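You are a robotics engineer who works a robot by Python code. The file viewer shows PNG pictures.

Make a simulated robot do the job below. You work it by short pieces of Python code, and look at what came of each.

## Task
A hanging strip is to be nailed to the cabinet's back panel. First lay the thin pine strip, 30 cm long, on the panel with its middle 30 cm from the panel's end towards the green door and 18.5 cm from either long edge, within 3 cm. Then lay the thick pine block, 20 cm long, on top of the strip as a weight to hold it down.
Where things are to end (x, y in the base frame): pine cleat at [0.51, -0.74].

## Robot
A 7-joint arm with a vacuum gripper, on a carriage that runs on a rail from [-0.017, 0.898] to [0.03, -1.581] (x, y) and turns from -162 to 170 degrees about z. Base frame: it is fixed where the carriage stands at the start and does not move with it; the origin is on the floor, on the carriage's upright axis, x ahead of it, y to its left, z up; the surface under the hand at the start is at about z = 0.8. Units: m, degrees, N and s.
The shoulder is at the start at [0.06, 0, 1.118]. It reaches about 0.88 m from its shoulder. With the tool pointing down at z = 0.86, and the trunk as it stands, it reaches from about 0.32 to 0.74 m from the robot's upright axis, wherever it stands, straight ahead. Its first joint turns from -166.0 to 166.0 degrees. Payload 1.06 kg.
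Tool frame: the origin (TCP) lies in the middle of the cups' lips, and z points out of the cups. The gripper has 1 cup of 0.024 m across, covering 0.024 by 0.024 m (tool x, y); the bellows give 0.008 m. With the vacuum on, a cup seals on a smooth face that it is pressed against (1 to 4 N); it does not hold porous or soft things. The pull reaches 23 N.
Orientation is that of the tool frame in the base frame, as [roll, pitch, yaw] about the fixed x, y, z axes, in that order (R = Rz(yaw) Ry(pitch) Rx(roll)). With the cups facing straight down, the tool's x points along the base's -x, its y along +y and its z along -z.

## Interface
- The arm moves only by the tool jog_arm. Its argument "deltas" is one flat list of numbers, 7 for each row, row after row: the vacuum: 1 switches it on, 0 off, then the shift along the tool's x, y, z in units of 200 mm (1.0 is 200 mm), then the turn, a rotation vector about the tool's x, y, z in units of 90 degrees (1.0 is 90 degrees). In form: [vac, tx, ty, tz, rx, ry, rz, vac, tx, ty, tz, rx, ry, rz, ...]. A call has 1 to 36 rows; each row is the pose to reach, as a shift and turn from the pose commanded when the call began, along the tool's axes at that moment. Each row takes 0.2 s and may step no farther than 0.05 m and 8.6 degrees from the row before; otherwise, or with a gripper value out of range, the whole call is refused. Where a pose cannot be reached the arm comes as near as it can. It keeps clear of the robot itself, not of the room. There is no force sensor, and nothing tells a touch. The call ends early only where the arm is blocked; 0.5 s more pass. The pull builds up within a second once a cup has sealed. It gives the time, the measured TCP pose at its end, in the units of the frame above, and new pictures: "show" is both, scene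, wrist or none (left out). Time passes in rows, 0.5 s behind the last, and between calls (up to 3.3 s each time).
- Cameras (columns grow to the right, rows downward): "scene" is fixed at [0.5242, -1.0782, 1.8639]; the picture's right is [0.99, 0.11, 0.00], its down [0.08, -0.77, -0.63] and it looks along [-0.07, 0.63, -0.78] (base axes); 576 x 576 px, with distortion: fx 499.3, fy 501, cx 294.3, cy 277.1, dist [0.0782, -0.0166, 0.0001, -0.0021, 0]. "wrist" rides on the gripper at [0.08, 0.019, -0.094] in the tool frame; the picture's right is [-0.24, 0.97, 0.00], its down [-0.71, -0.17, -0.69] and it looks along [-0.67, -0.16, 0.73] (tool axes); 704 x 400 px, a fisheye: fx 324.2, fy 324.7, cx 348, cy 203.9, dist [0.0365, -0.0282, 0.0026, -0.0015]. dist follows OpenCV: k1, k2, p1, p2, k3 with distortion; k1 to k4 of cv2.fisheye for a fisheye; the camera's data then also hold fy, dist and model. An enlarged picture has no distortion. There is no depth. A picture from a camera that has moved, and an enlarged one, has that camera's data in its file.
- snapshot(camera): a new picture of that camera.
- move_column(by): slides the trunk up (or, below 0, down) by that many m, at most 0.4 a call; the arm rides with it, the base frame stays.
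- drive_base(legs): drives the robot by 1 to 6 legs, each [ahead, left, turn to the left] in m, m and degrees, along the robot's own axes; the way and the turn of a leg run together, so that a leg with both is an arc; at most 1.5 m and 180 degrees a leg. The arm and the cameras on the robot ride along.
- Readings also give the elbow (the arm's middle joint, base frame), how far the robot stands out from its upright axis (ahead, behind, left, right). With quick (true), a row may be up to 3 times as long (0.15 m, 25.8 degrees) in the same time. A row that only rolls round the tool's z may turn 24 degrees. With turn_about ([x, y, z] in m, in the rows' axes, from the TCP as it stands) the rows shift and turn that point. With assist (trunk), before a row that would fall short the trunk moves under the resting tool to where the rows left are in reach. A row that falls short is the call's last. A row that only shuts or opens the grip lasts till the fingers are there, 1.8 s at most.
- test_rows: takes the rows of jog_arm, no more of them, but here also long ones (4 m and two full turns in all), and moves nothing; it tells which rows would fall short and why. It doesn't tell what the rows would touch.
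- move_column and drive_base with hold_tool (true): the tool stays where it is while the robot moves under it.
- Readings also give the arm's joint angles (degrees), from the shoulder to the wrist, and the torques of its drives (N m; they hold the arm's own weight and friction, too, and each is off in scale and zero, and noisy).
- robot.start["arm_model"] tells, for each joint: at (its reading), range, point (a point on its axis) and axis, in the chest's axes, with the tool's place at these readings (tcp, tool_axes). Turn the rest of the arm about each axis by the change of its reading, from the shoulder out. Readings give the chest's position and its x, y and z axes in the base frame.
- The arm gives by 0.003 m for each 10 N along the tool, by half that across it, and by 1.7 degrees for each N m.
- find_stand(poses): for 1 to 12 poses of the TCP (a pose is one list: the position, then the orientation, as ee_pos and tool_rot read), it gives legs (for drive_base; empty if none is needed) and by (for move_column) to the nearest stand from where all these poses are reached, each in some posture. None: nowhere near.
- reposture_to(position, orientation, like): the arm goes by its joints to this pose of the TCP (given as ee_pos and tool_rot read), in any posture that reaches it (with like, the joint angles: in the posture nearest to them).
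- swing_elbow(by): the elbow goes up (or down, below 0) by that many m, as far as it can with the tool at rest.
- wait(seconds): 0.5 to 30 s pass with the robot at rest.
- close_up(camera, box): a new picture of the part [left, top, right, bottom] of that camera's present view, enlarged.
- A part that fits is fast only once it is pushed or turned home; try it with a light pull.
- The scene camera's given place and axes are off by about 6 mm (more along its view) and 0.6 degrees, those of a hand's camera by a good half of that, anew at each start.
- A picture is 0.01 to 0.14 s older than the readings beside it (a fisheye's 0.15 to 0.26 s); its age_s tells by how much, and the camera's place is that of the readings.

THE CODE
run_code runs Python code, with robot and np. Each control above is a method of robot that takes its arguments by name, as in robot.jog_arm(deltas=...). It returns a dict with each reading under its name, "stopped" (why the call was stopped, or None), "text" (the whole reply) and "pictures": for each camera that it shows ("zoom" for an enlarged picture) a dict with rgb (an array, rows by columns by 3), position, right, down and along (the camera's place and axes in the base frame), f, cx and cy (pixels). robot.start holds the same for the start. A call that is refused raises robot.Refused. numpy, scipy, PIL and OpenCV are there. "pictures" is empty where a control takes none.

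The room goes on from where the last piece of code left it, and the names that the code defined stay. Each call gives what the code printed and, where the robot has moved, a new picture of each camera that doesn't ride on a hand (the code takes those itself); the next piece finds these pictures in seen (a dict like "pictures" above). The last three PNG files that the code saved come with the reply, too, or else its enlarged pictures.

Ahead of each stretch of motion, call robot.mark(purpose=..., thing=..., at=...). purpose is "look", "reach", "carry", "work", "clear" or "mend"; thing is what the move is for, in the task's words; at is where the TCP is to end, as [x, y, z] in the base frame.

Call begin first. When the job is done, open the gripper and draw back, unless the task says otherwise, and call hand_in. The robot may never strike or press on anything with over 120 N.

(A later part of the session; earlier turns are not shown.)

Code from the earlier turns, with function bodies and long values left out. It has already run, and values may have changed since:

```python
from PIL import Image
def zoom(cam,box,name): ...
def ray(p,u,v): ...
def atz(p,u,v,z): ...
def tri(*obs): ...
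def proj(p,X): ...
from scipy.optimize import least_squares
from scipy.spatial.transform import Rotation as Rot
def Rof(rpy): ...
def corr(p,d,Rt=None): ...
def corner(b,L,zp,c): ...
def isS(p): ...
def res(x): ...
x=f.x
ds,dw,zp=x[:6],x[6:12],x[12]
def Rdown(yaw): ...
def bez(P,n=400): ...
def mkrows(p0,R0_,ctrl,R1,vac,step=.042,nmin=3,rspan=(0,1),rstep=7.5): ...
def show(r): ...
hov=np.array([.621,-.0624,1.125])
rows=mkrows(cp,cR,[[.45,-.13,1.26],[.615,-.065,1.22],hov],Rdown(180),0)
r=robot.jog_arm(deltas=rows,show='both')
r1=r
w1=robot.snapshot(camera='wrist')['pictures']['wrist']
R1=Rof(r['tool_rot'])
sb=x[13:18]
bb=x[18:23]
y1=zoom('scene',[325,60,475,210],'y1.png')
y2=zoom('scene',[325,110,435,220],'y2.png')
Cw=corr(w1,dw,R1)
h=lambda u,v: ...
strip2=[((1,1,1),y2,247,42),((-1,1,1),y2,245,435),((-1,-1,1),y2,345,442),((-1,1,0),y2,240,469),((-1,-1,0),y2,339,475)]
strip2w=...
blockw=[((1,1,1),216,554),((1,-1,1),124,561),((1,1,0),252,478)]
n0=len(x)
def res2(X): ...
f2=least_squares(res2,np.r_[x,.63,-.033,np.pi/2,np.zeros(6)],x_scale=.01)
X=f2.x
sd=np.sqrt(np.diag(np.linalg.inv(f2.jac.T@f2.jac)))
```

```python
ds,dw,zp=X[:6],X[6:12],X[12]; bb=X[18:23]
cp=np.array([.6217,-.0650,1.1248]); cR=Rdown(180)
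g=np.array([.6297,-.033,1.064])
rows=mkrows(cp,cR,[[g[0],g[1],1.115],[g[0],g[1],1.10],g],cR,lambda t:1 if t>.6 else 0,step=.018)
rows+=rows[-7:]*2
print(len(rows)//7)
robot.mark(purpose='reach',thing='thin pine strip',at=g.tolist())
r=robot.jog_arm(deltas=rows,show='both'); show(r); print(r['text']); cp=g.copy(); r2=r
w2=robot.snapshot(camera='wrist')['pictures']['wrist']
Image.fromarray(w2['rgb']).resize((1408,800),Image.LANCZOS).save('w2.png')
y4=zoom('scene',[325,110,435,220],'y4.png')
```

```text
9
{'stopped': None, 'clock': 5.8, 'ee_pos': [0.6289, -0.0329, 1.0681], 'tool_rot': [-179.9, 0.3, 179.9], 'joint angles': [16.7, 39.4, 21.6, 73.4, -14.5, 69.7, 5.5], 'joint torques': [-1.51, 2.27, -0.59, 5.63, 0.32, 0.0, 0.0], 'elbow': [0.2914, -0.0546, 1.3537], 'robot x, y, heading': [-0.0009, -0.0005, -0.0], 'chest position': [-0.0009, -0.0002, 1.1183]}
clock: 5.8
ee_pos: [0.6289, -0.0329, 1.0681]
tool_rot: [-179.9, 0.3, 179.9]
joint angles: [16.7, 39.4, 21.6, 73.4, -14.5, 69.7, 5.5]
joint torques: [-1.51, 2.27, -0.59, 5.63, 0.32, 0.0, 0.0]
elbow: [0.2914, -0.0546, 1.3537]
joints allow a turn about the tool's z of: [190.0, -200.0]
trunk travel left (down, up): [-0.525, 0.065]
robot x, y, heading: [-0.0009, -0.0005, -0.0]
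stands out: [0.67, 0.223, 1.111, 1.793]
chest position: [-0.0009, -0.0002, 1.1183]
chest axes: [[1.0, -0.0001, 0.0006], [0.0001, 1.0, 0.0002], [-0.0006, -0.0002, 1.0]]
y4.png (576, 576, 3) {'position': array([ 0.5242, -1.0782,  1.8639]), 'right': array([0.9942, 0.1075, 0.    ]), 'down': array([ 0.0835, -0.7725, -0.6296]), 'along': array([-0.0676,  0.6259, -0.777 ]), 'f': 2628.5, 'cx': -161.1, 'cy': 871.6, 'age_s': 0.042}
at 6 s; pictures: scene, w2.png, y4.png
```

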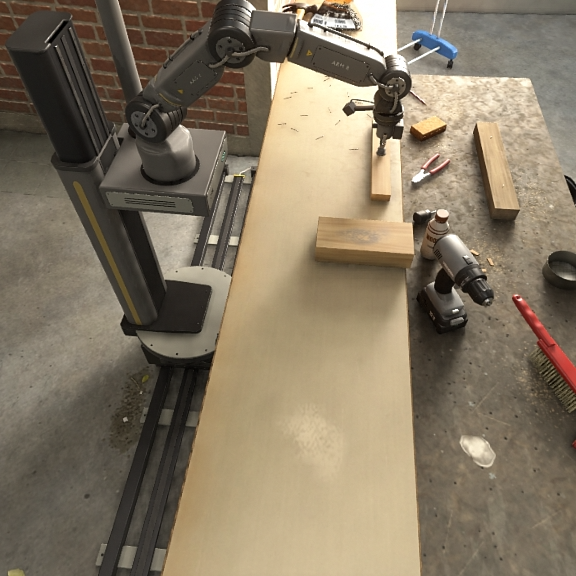

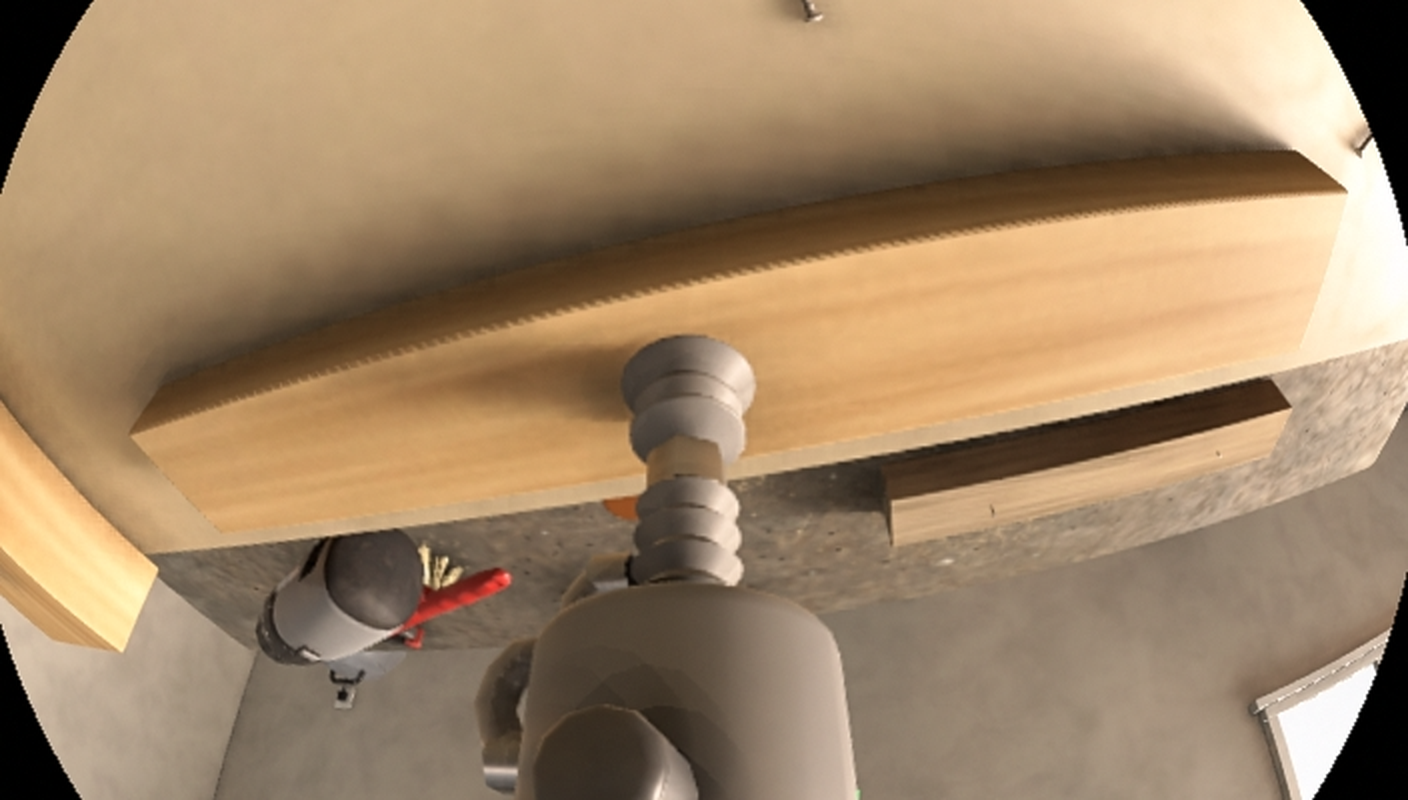

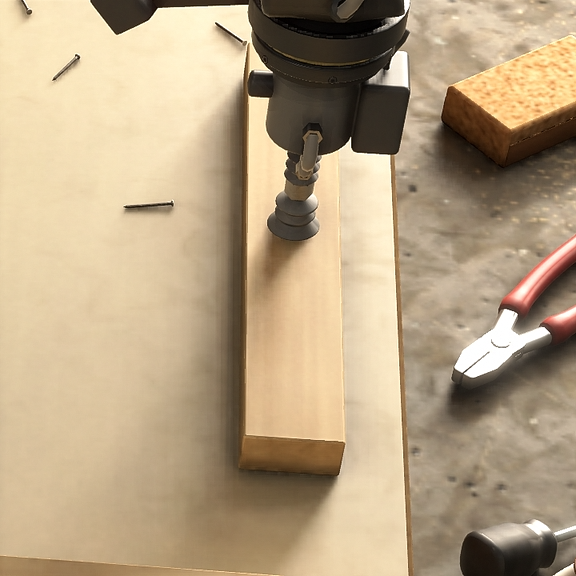

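```python
def fitbox(pic,Rt,obs,L,w,hh,init,full=False):
    C=corr(pic,dw,Rt)
    def pts(q,c):
        M=Rot.from_rotvec([q[4],q[5],0]).as_matrix()@Rot.from_euler('z',q[3]).as_matrix() if full else Rot.from_euler('z',q[3]).as_matrix()
        return q[:3]+M@np.array([c[0]*L/2,c[1]*w/2,(c[2]-1)*hh])
    f=least_squares(lambda q:np.concatenate([proj(C,pts(q,c))-h(u,v) for c,u,v in obs]),np.r_[init,[0,0]] if full else np.array(init),x_scale=.01)
    return f.x,f.fun.round(1)
print(fitbox(w2,Rof(r2['tool_rot']),[((1,1,1),1347,191),((1,-1,1),1301,349),((-1,1,1),131,434),((-1,-1,1),220,532),((1,1,0),1296,151),((-1,1,0),164,386)],.3,.044,.0194,[.63,-.033,1.069,1.57]))
up=np.array([.585,-.06,1.165])
rows=mkrows(cp,cR,[[cp[0],cp[1],1.12],[cp[0],cp[1],1.155],up],cR,1,step=.028)
print(len(rows)//7)
robot.mark(purpose='carry',thing='thin pine strip',at=up.tolist())
r=robot.jog_arm(deltas=rows,show='both'); show(r); cp=up.copy(); r3=r
w3=robot.snapshot(camera='wrist')['pictures']['wrist']
Image.fromarray(w3['rgb']).resize((1408,800),Image.LANCZOS).save('w3.png')
```

```text
(array([ 0.6277, -0.0334,  1.0705,  1.5741]), array([ 0.6,  0.3, -0.7, -0.4, -0.9, -0.4,  1.8,  0.7, -0.2, -0. , -0.9,
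       -0.3]))
7
{'stopped': None, 'clock': 7.6, 'ee_pos': [0.5846, -0.0598, 1.1663], 'tool_rot': [180.0, 0.0, 179.9], 'joint angles': [21.5, 27.6, 22.1, 75.6, -10.3, 78.8, 0.4], 'joint torques': [0.86, -4.1, -0.9, 0.67, -0.04, -0.1, -0.09], 'elbow': [0.2336, -0.056, 1.3958], 'robot x, y, heading': [-0.0009, -0.0005, -0.0], 'chest position': [-0.0003, -0.0001, 1.1187]}
at 8 s; pictures: scene, w3.png
```

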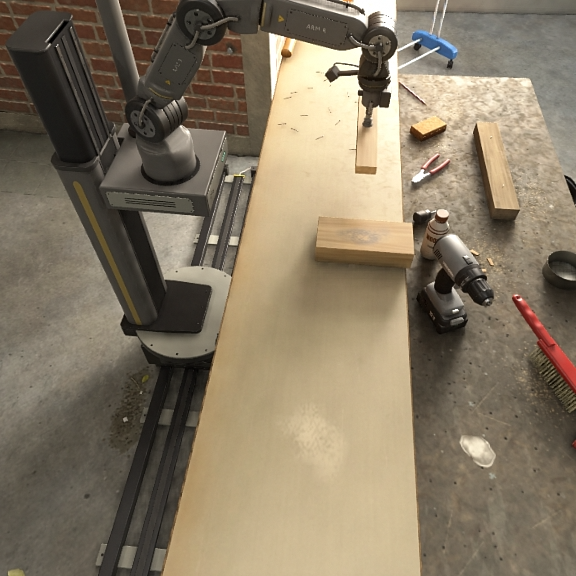

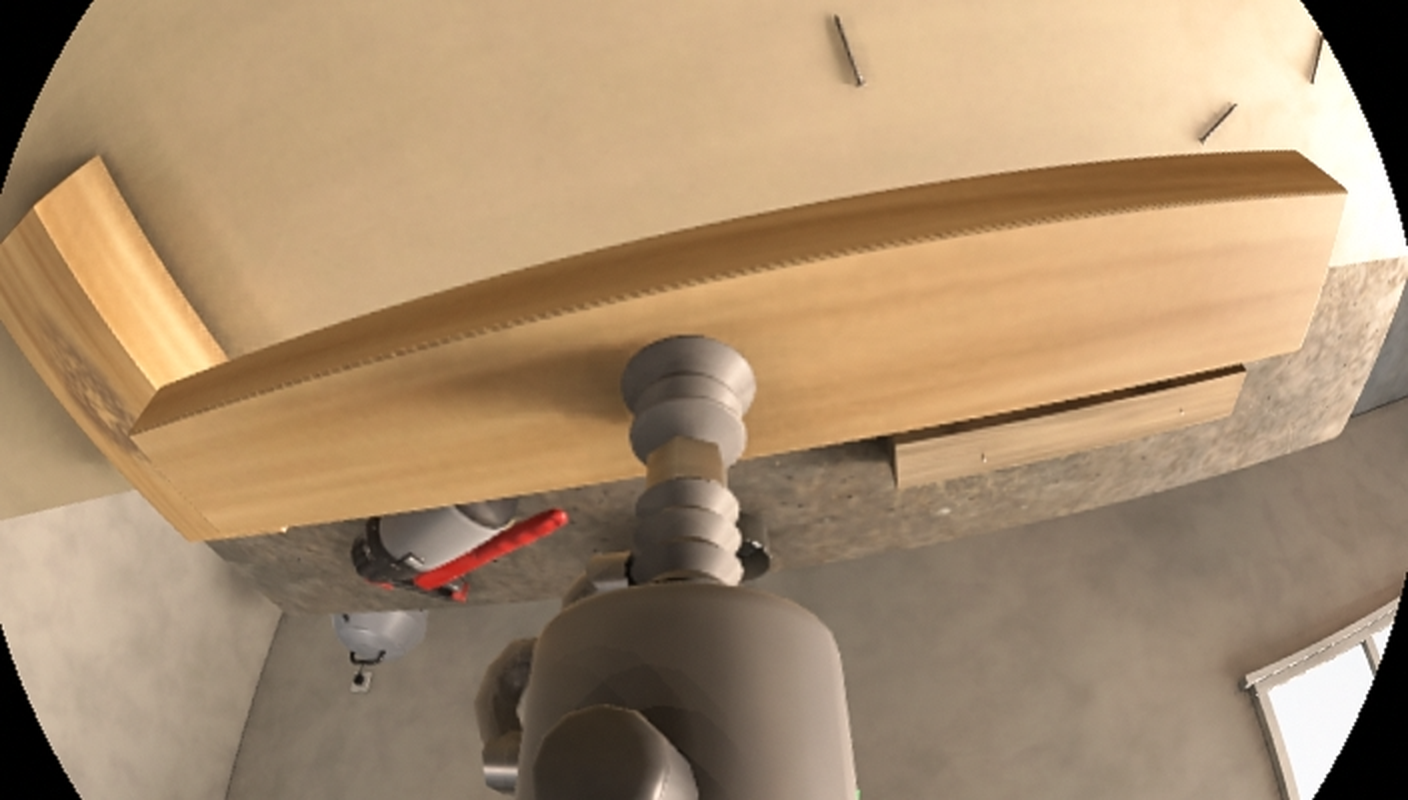

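```python
robot.mark(purpose='carry',thing='thin pine strip',at=[.594,-.54,1.165])
r=robot.drive_base(legs=[[.009,-.48,0]]); show(r); print(r['text']); r4=r
w4=robot.snapshot(camera='wrist')['pictures']['wrist']
Image.fromarray(w4['rgb']).resize((1408,800),Image.LANCZOS).save('w4.png')
```

```text
{'stopped': None, 'clock': 10.7, 'ee_pos': [0.592, -0.5383, 1.1644], 'tool_rot': [180.0, 0.0, -180.0], 'joint angles': [21.5, 27.6, 22.1, 75.7, -10.3, 78.7, 0.4], 'joint torques': [0.53, -4.84, -0.48, 0.4, 0.08, -0.02, -0.08], 'elbow': [0.2446, -0.5334, 1.3968], 'robot x, y, heading': [0.0095, -0.4791, 0.1], 'chest position': [0.0077, -0.4796, 1.1181]}
clock: 10.7
ee_pos: [0.592, -0.5383, 1.1644]
tool_rot: [180.0, 0.0, -180.0]
joint angles: [21.5, 27.6, 22.1, 75.7, -10.3, 78.7, 0.4]
joint torques: [0.53, -4.84, -0.48, 0.4, 0.08, -0.02, -0.08]
elbow: [0.2446, -0.5334, 1.3968]
trunk travel left (down, up): [-0.525, 0.065]
robot x, y, heading: [0.0095, -0.4791, 0.1]
stands out: [0.625, 0.223, 1.589, 1.315]
chest position: [0.0077, -0.4796, 1.1181]
chest axes: [[1.0, 0.0, 0.0], [0.0, 1.0, 0.0002], [0.0, -0.0002, 1.0]]
at 11 s; pictures: scene, w4.png
```

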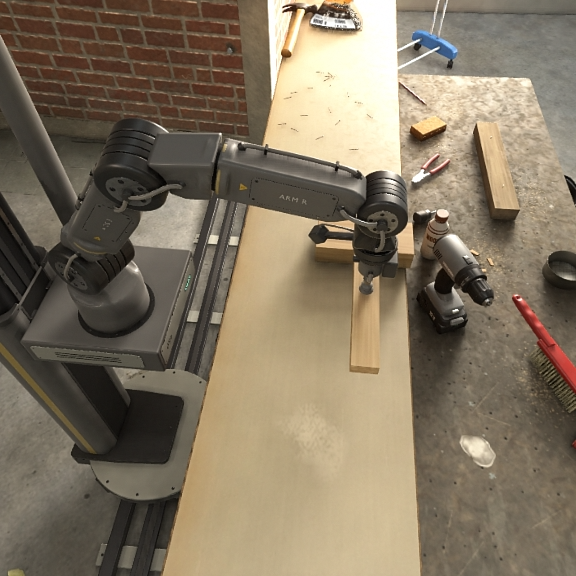

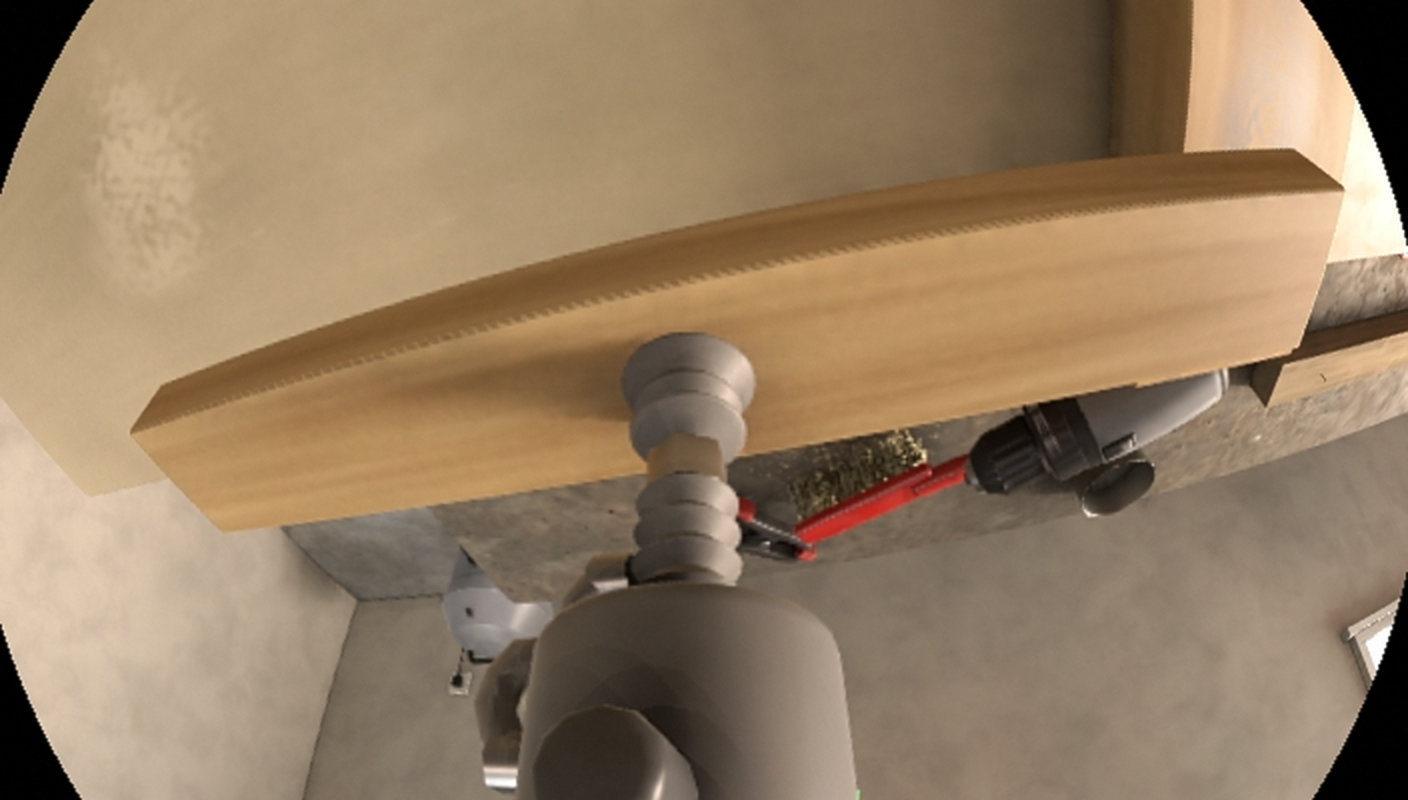

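```python
cp=np.array([.593,-.5388,1.165]); cR=Rdown(180)
t1=np.array([.508,-.74,1.095])
rows=mkrows(cp,cR,[[.56,-.63,1.165],[.508,-.74,1.16],t1],Rdown(90),1,step=.035,rspan=(0,.92),rstep=8.2)
print(len(rows)//7); tt=robot.test_rows(deltas=rows)['text']; print(tt)
if 'every row is in reach' in tt:
    robot.mark(purpose='carry',thing='thin pine strip',at=[.508,-.74,1.068])
    r=robot.jog_arm(deltas=rows,show='both'); show(r); cp=t1.copy(); cR=Rdown(90); r5=r
    w5=robot.snapshot(camera='wrist')['pictures']['wrist']
    Image.fromarray(w5['rgb']).resize((1408,800),Image.LANCZOS).save('w5.png')
```

```text
18
every row is in reach
{'stopped': None, 'clock': 14.6, 'ee_pos': [0.5079, -0.7398, 1.0951], 'tool_rot': [179.9, 0.0, 90.2], 'joint angles': [30.7, 25.8, -0.1, 88.1, 0.1, 66.0, 58.9], 'joint torques': [0.51, -4.05, -0.67, -0.01, 0.01, 0.1, -0.08], 'elbow': [0.2209, -0.57, 1.3995], 'robot x, y, heading': [0.0095, -0.4796, 0.1], 'chest position': [0.0077, -0.4799, 1.1181]}
at 15 s; pictures: scene, w5.png
```

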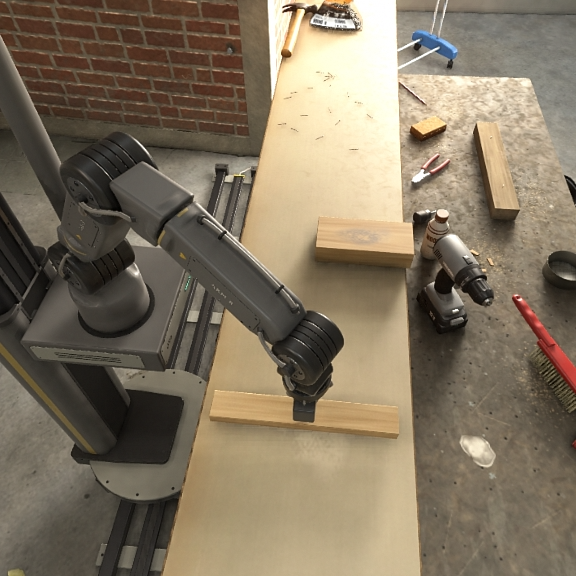

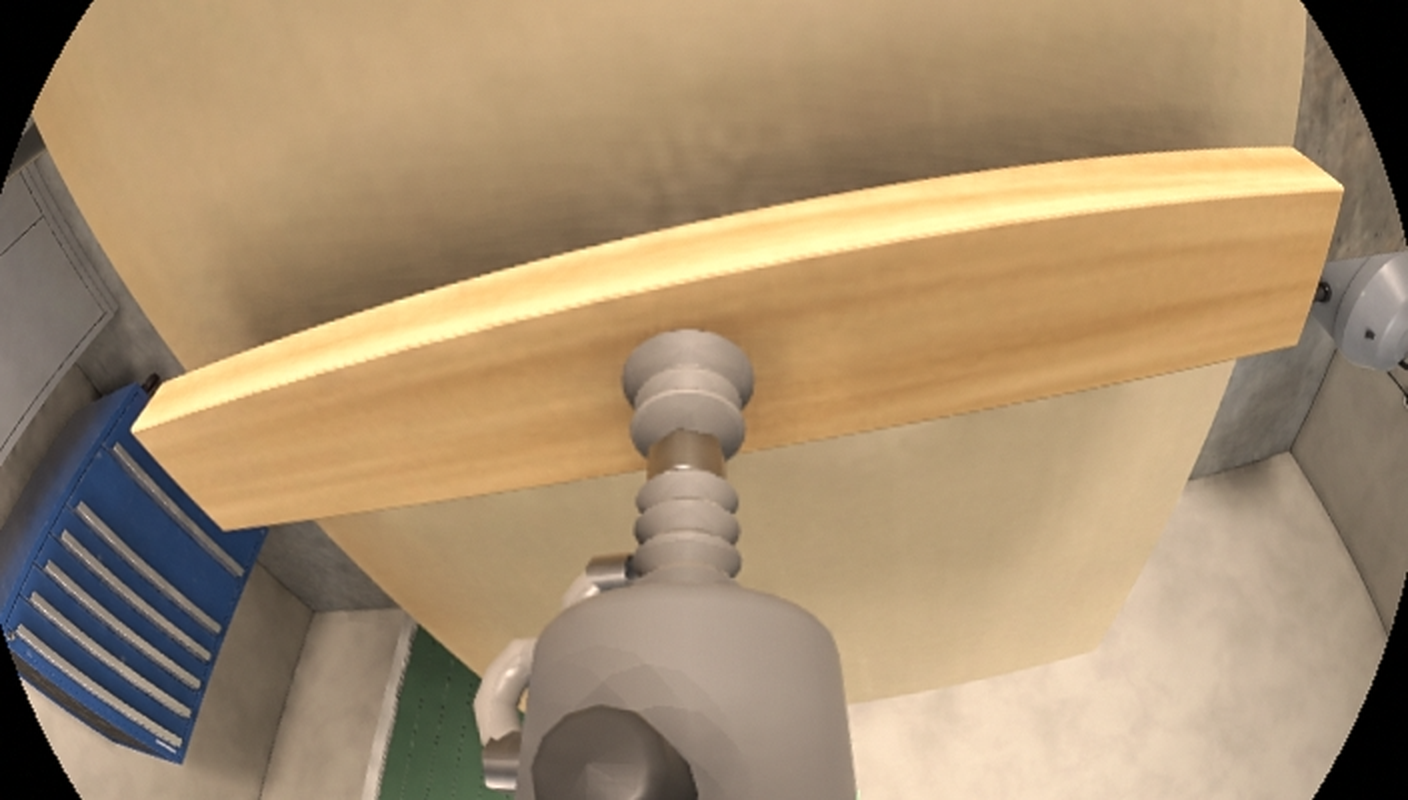

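```python
R5=Rof(r5['tool_rot']); C5=corr(w5,dw,R5)
for n,(u,v) in dict(endcorner=(1099,650),end2=(858,703),e1=(1232,362),e2=(1305,30),l1=(36,122),l2=(185,368),l3=(318,521),l4=(482,677)).items(): print(n,atz(C5,*h(u,v),zp))
print(fitbox(w5,R5,[((1,1,1),1343,188),((1,-1,1),1298,345),((-1,1,1),131,431),((-1,-1,1),223,530),((1,1,0),1292,147),((-1,1,0),163,383)],.3,.044,.0194,[.508,-.74,1.095,0],full=True))
```

```text
endcorner [ 0.6934 -1.0427  1.0498]
end2 [ 0.5386 -1.0456  1.0498]
e1 [ 0.6871 -0.8094  1.0498]
e2 [ 0.688  -0.6907  1.0498]
l1 [ 0.334  -0.6272  1.0498]
l2 [ 0.3346 -0.7286  1.0498]
l3 [ 0.3367 -0.8124  1.0498]
l4 [ 0.3371 -0.9587  1.0498]
(array([ 0.5067, -0.738 ,  1.0957,  0.013 , -0.001 , -0.0052]), array([ 0.6, -0.3, -0.5,  0.1, -0.4, -0.3,  0.3,  0.2, -0.2,  0.2,  0.2,
        0.1]))
at 15 s; pictures: none, as the robot has not moved
```

```python
t2=np.array([.5105,-.742,1.0675])
rows=mkrows(cp,cR,[[t2[0],t2[1],1.085],t2],cR,1,step=.009)
rows+=rows[-7:]
print(len(rows)//7)
robot.mark(purpose='carry',thing='thin pine strip',at=t2.tolist())
r=robot.jog_arm(deltas=rows); show(r); cp=t2.copy(); r6=r
robot.mark(purpose='clear',thing='thin pine strip',at=t2.tolist())
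r=robot.jog_arm(deltas=[0,0,0,0,0,0,0]); show(r)
w6=robot.snapshot(camera='wrist')['pictures']['wrist']
Image.fromarray(w6['rgb']).resize((1408,800),Image.LANCZOS).save('w6.png')
y5=zoom('scene',[300,170,430,300],'y5.png')
```

```text
6
{'stopped': None, 'clock': 15.8, 'ee_pos': [0.5099, -0.7422, 1.0698], 'tool_rot': [179.9, 0.0, 90.2], 'joint angles': [30.6, 27.9, -0.3, 89.3, 0.2, 62.8, 58.8], 'joint torques': [0.4, -2.59, -0.6, 2.31, 0.02, -0.13, -0.05], 'elbow': [0.2284, -0.5736, 1.3947], 'robot x, y, heading': [0.0095, -0.4796, 0.1], 'chest position': [0.0075, -0.4798, 1.1182]}
{'stopped': None, 'clock': 16.7, 'ee_pos': [0.5099, -0.7414, 1.0688], 'tool_rot': [179.9, 0.0, 89.7], 'joint angles': [30.5, 27.9, -0.4, 89.4, 0.2, 62.5, 59.3], 'joint torques': [0.27, -18.25, -0.64, -7.78, 0.01, 0.07, -0.03], 'elbow': [0.2302, -0.5758, 1.3922], 'robot x, y, heading': [0.0095, -0.4796, 0.1], 'chest position': [0.0076, -0.4799, 1.1181]}
y5.png (576, 576, 3) {'position': array([ 0.5242, -1.0782,  1.8639]), 'right': array([0.9942, 0.1075, 0.    ]), 'down': array([ 0.0835, -0.7725, -0.6296]), 'along': array([-0.0676,  0.6259, -0.777 ]), 'f': 2221.1, 'cx': -25.3, 'cy': 473.7, 'age_s': 0.032}
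at 17 s; pictures: scene, w6.png, y5.png
```

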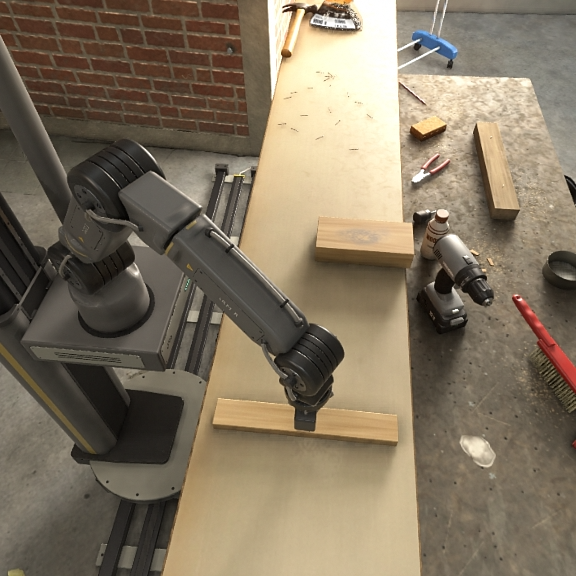

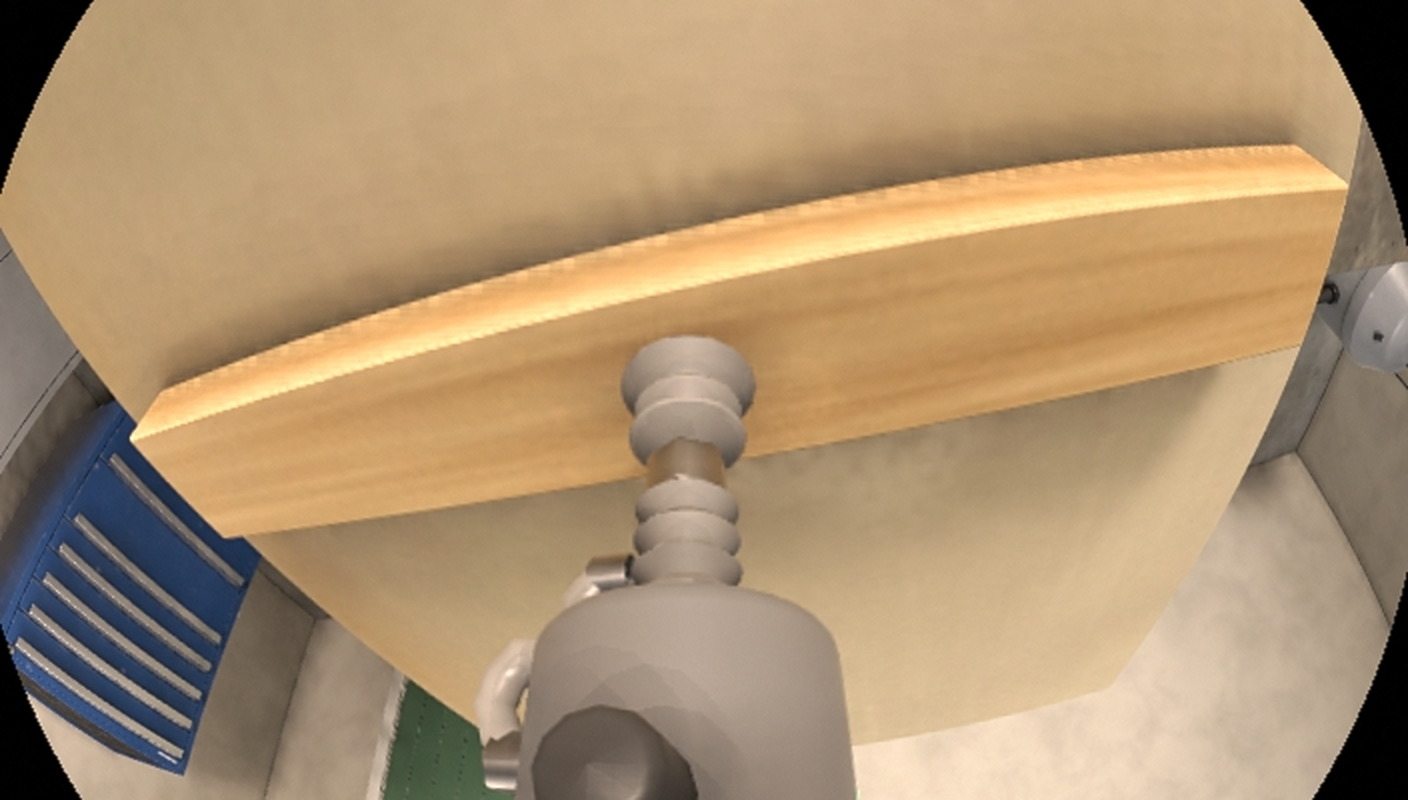

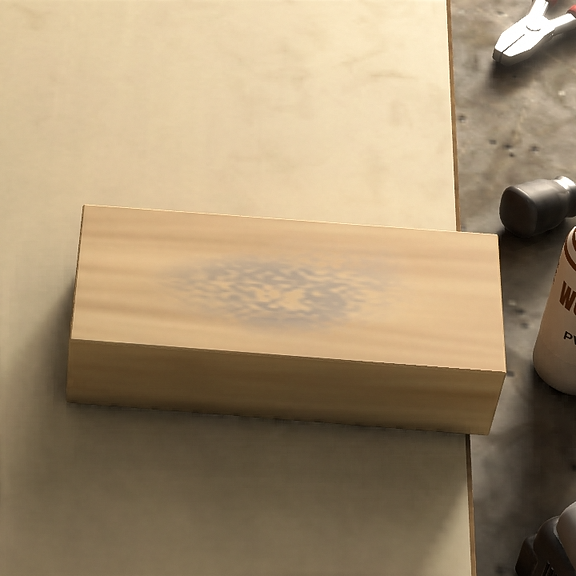

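```python
hb=np.array([.5945,-.3394,1.13])
rows=mkrows(cp,cR,[[cp[0],cp[1],1.17],[cp[0]+.01,cp[1]+.05,1.19],[hb[0],hb[1]-.02,1.19],hb],cR,0,step=.045)
print(len(rows)//7); tt=robot.test_rows(deltas=rows)['text']; print(tt)
if 'every row is in reach' in tt:
    robot.mark(purpose='reach',thing='thick pine block',at=[.5945,-.3394,1.093])
    r=robot.jog_arm(deltas=rows); show(r); cp=hb.copy(); r7=r
    w7=robot.snapshot(camera='wrist')['pictures']['wrist']
    Image.fromarray(w7['rgb']).resize((1408,800),Image.LANCZOS).save('w7.png')
    y6=zoom('scene',[300,170,430,300],'y6.png')
    y7=zoom('scene',[185,300,425,540],'y7.png')
```

```text
16
every row is in reach
{'stopped': None, 'clock': 20.2, 'ee_pos': [0.5936, -0.3382, 1.1309], 'tool_rot': [179.9, 0.0, 89.7], 'joint angles': [-7.5, 30.6, 11.2, 75.3, -5.9, 74.7, 109.0], 'joint torques': [0.77, -20.6, 0.31, -8.4, 0.06, -0.12, -0.09], 'elbow': [0.2663, -0.4463, 1.3873], 'robot x, y, heading': [0.0095, -0.4796, 0.1], 'chest position': [0.0077, -0.48, 1.1183]}
y6.png (576, 576, 3) {'position': array([ 0.5242, -1.0782,  1.8639]), 'right': array([0.9942, 0.1075, 0.    ]), 'down': array([ 0.0835, -0.7725, -0.6296]), 'along': array([-0.0676,  0.6259, -0.777 ]), 'f': 2221.1, 'cx': -25.3, 'cy': 473.7, 'age_s': 0.045}
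y7.png (576, 576, 3) {'position': array([ 0.5242, -1.0782,  1.8639]), 'right': array([0.9942, 0.1075, 0.    ]), 'down': array([ 0.0835, -0.7725, -0.6296]), 'along': array([-0.0676,  0.6259, -0.777 ]), 'f': 1203.4, 'cx': 262.1, 'cy': -49.1, 'age_s': 0.045}
at 20 s; pictures: scene, w7.png, y6.png, y7.png
```

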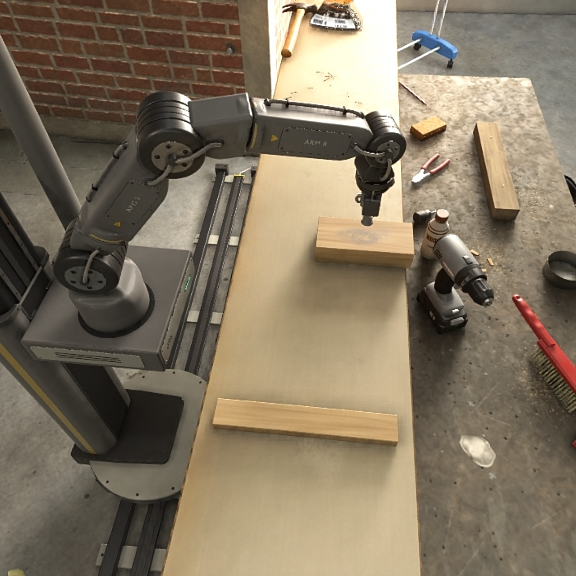

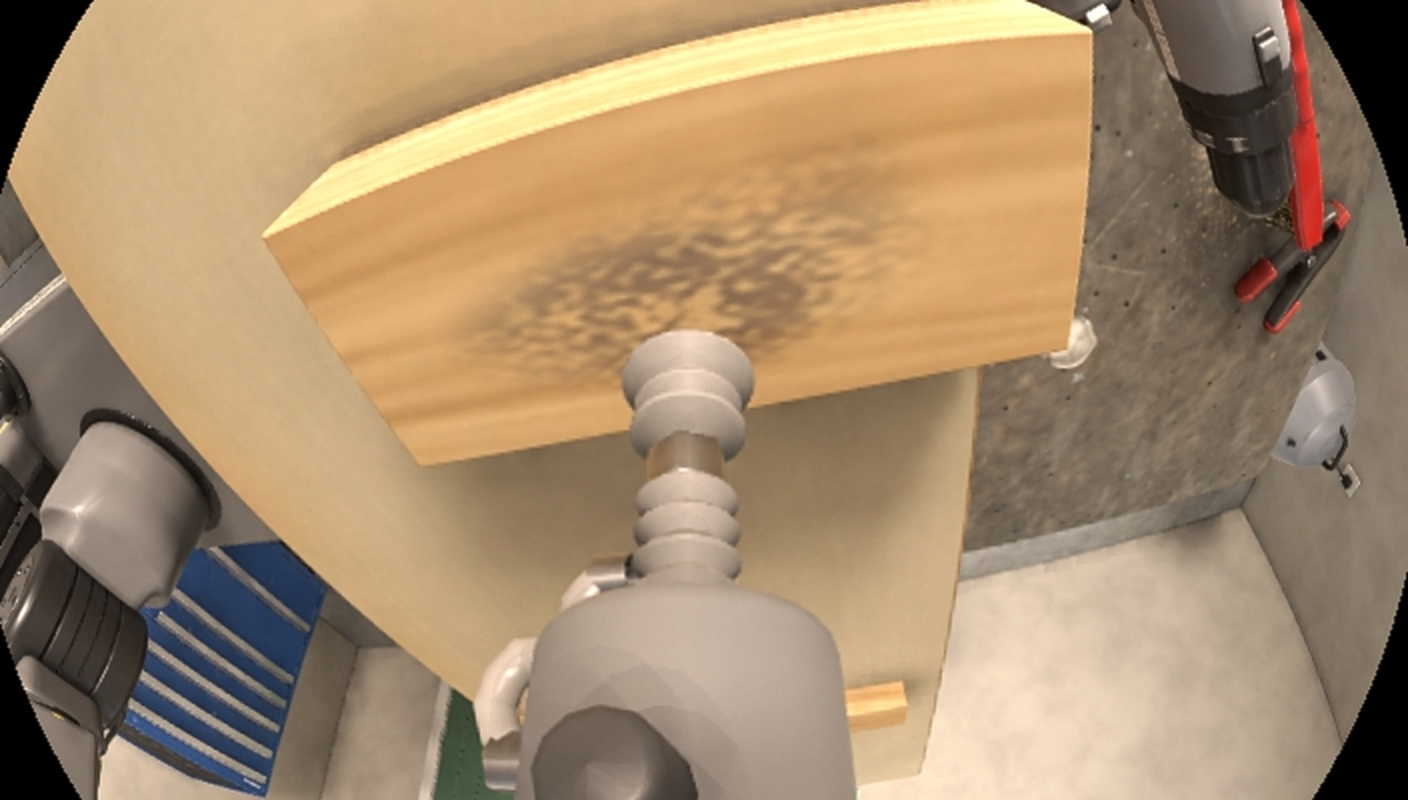

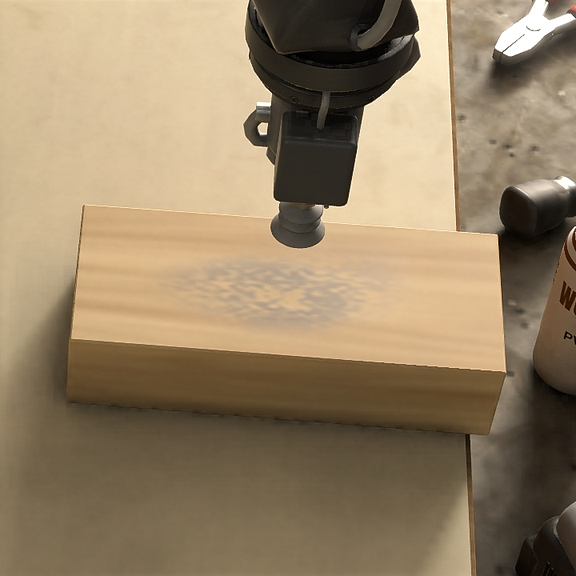

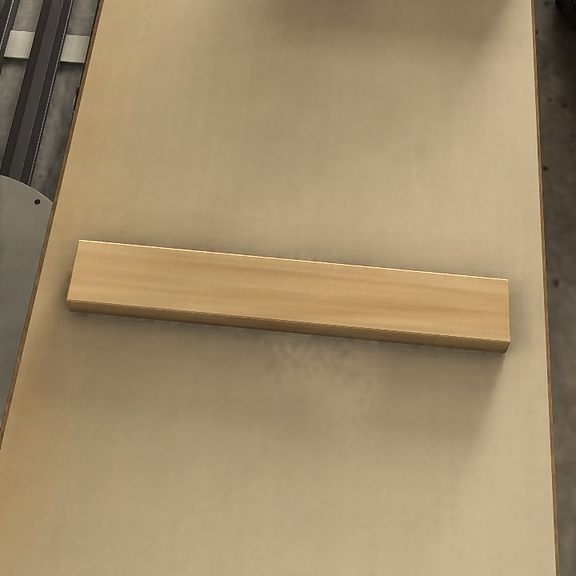

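```python
R7=Rof(r7['tool_rot'])
print(fitbox(w7,R7,[((1,1,1),1092,32),((1,-1,1),1068,349),((-1,1,1),263,236),((-1,-1,1),421,465),((-1,1,0),335,165)],.2,.0889,.0442,[.5945,-.34,1.094,0]))
P=np.array([atz(corr(y7,ds),u,v,zp+.0194) for u,v in [(79,240),(509,279),(510,341),(67,299)]]); print(P,P.mean(0))
print(proj(corr(y6,ds),r7['ee_pos']))
```

```text
(array([ 0.5944, -0.3371,  1.0923,  0.0045]), array([ 0.1,  0.1, -0.3, -0.4,  0.2, -0.4, -0.1,  0.9,  0. , -0. ]))
[[ 0.3577 -0.7222  1.0692]
 [ 0.6579 -0.7184  1.0692]
 [ 0.6577 -0.7621  1.0692]
 [ 0.3583 -0.7656  1.0692]] [ 0.5079 -0.7421  1.0692]
[295.3107 227.9758]
at 20 s; pictures: none, as the robot has not moved
```

```python
gb=np.array([.5948,-.339,1.0895])
rows=mkrows(cp,cR,[gb],cR,lambda t:1 if t>.5 else 0,step=.013)
rows+=rows[-7:]*2
robot.mark(purpose='reach',thing='thick pine block',at=gb.tolist())
r=robot.jog_arm(deltas=rows); show(r); cp=gb.copy(); r8=r
w8=robot.snapshot(camera='wrist')['pictures']['wrist']
Image.fromarray(w8['rgb']).resize((1408,800),Image.LANCZOS).save('w8.png')
y8=zoom('scene',[300,170,430,300],'y8.png')
```

```text
{'stopped': None, 'clock': 21.6, 'ee_pos': [0.5947, -0.3387, 1.094], 'tool_rot': [179.8, 0.0, 89.7], 'joint angles': [-6.1, 32.4, 13.0, 78.8, -7.5, 69.5, 110.0], 'joint torques': [-0.92, 1.7, -0.33, 4.41, 0.2, -0.82, -0.04], 'elbow': [0.2743, -0.4459, 1.3795], 'robot x, y, heading': [0.0095, -0.4796, 0.1], 'chest position': [0.0077, -0.4785, 1.1168]}
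y8.png (576, 576, 3) {'position': array([ 0.5242, -1.0782,  1.8639]), 'right': array([0.9942, 0.1075, 0.    ]), 'down': array([ 0.0835, -0.7725, -0.6296]), 'along': array([-0.0676,  0.6259, -0.777 ]), 'f': 2221.1, 'cx': -25.3, 'cy': 473.7, 'age_s': 0.033}
at 22 s; pictures: scene, w8.png, y8.png
```

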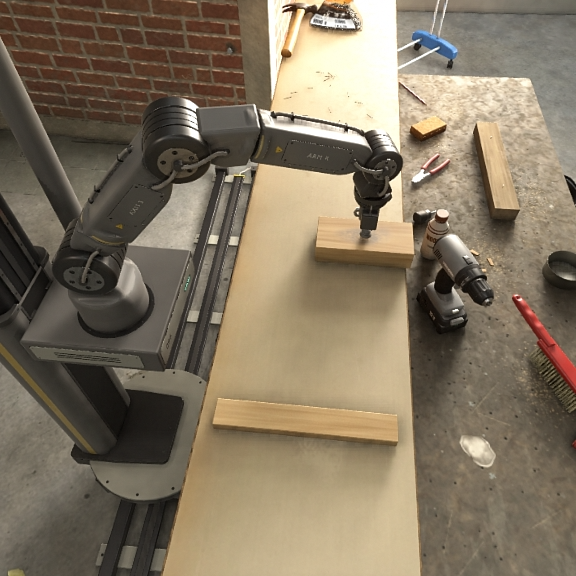

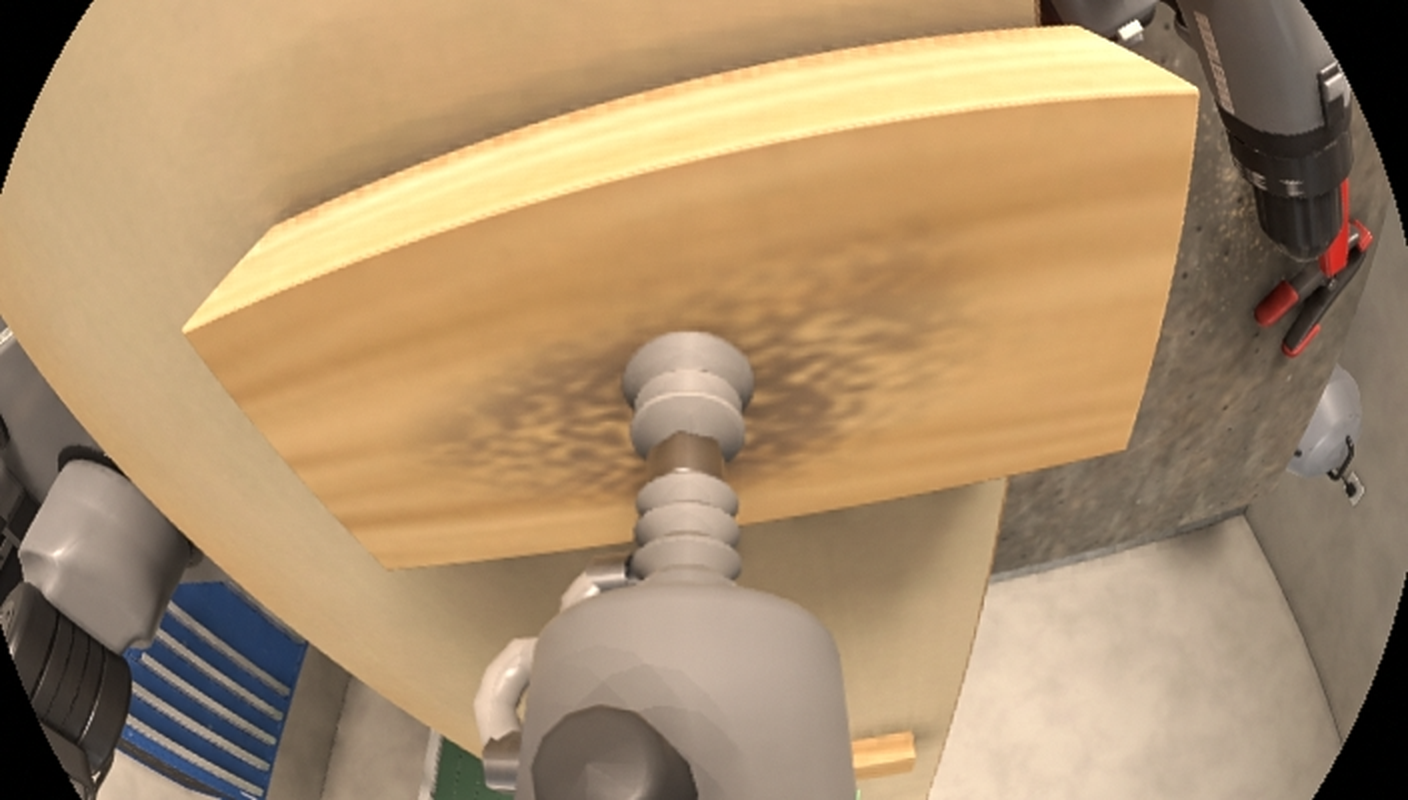

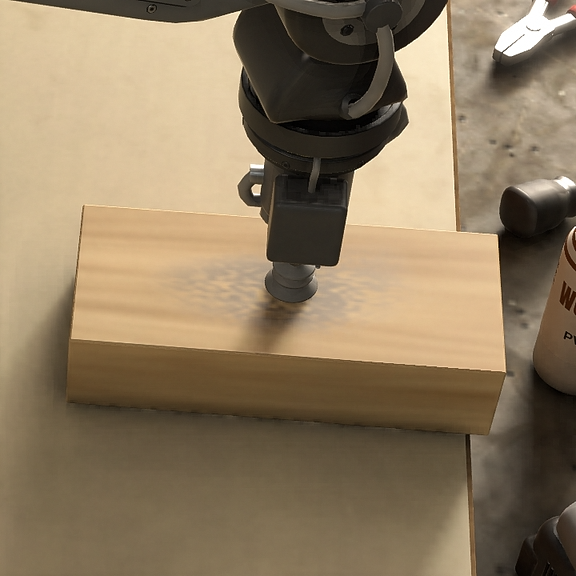

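```python
ub=np.array([.588,-.355,1.145])
rows=mkrows(cp,cR,[[cp[0],cp[1],1.13],ub],cR,1,step=.016)
print(len(rows)//7)
robot.mark(purpose='carry',thing='thick pine block',at=ub.tolist())
r=robot.jog_arm(deltas=rows); show(r); cp=ub.copy(); r9=r
w9=robot.snapshot(camera='wrist')['pictures']['wrist']
Image.fromarray(w9['rgb']).resize((1408,800),Image.LANCZOS).save('w9.png')
y9=zoom('scene',[185,300,425,540],'y9.png')
```

```text
6
{'stopped': None, 'clock': 23.2, 'ee_pos': [0.5886, -0.3542, 1.1454], 'tool_rot': [179.9, 0.0, 89.7], 'joint angles': [-4.9, 28.4, 12.8, 76.4, -6.2, 75.8, 107.9], 'joint torques': [-0.12, -5.99, -0.59, -0.74, -0.04, -0.04, 0.01], 'elbow': [0.2574, -0.4534, 1.3922], 'robot x, y, heading': [0.0095, -0.4796, 0.1], 'chest position': [0.0102, -0.4798, 1.117]}
y9.png (576, 576, 3) {'position': array([ 0.5242, -1.0782,  1.8639]), 'right': array([0.9942, 0.1075, 0.    ]), 'down': array([ 0.0835, -0.7725, -0.6296]), 'along': array([-0.0676,  0.6259, -0.777 ]), 'f': 1203.4, 'cx': 262.1, 'cy': -49.1, 'age_s': 0.022}
at 23 s; pictures: scene, w9.png, y9.png
```

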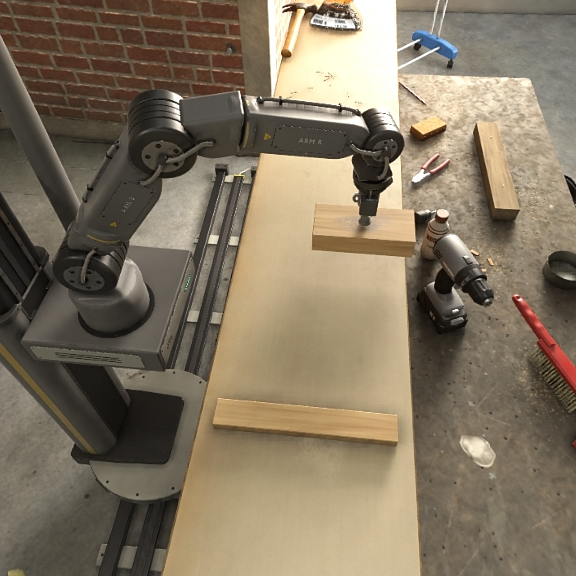

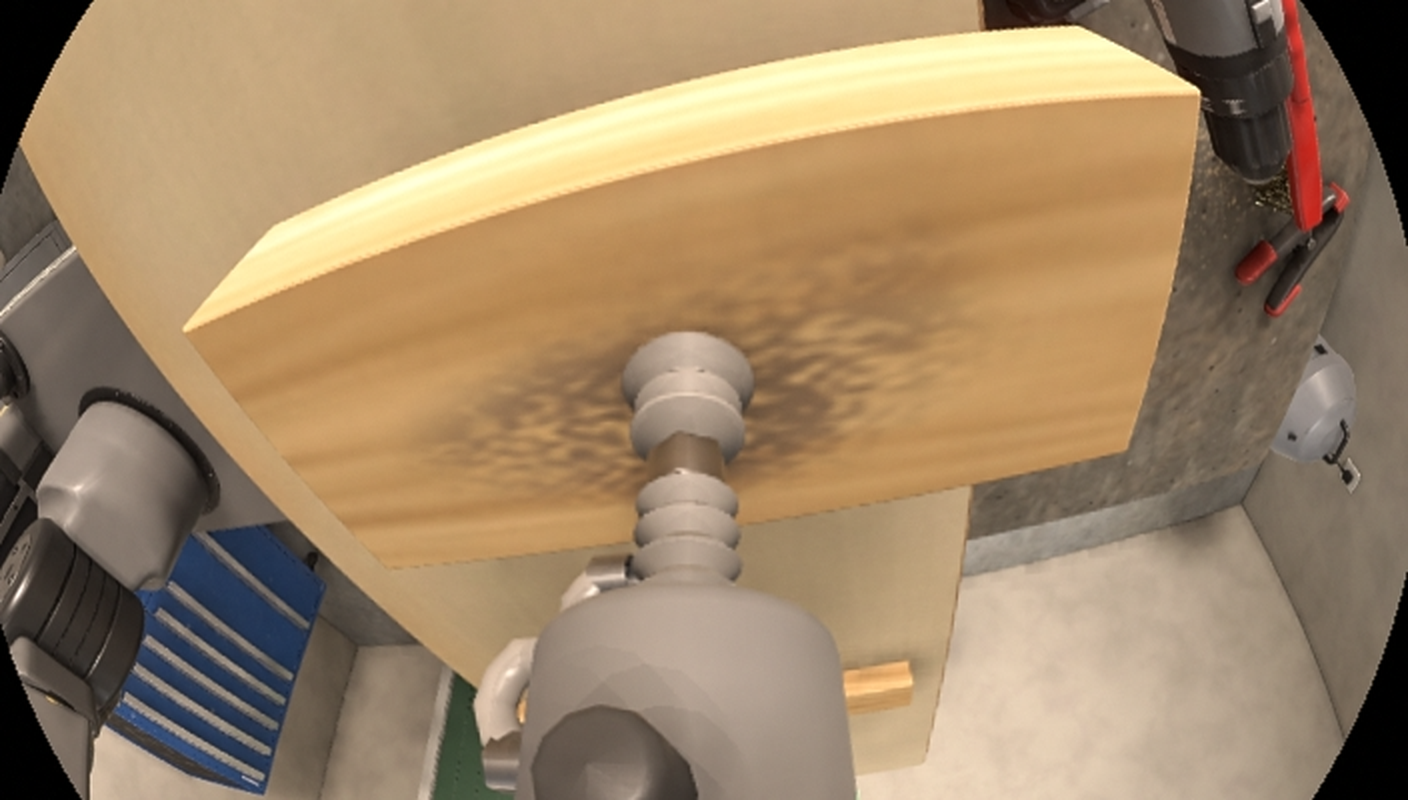

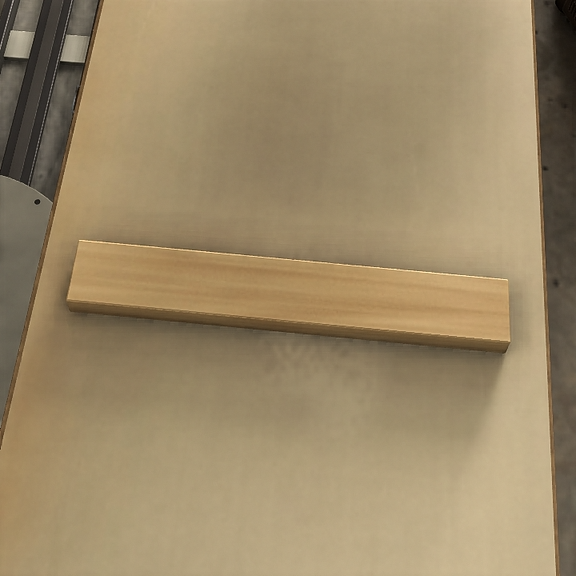

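```python
tb=np.array([.5093,-.7425,1.128])
rows=mkrows(cp,cR,[[.55,-.52,1.16],[tb[0],tb[1]+.01,1.165],tb],cR,1,step=.036)
print(len(rows)//7); tt=robot.test_rows(deltas=rows)['text']; print(tt)
if 'every row is in reach' in tt:
    robot.mark(purpose='carry',thing='thick pine block',at=[.509,-.742,1.113])
    r=robot.jog_arm(deltas=rows); show(r); cp=tb.copy(); r10=r
    w10=robot.snapshot(camera='wrist')['pictures']['wrist']
    Image.fromarray(w10['rgb']).resize((1408,800),Image.LANCZOS).save('w10.png')
    y10=zoom('scene',[185,300,425,540],'y10.png')
```

```text
16
every row is in reach
{'stopped': None, 'clock': 26.7, 'ee_pos': [0.5079, -0.7413, 1.1269], 'tool_rot': [179.9, 0.0, 89.7], 'joint angles': [31.7, 24.4, 1.2, 84.6, -0.4, 70.9, 59.7], 'joint torques': [0.65, -6.37, -0.68, -0.42, 0.03, -0.08, -0.1], 'elbow': [0.2153, -0.5665, 1.4026], 'robot x, y, heading': [0.0095, -0.4796, 0.1], 'chest position': [0.0097, -0.4794, 1.1172]}
y10.png (576, 576, 3) {'position': array([ 0.5242, -1.0782,  1.8639]), 'right': array([0.9942, 0.1075, 0.    ]), 'down': array([ 0.0835, -0.7725, -0.6296]), 'along': array([-0.0676,  0.6259, -0.777 ]), 'f': 1203.4, 'cx': 262.1, 'cy': -49.1, 'age_s': 0.035}
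at 27 s; pictures: scene, w10.png, y10.png
```

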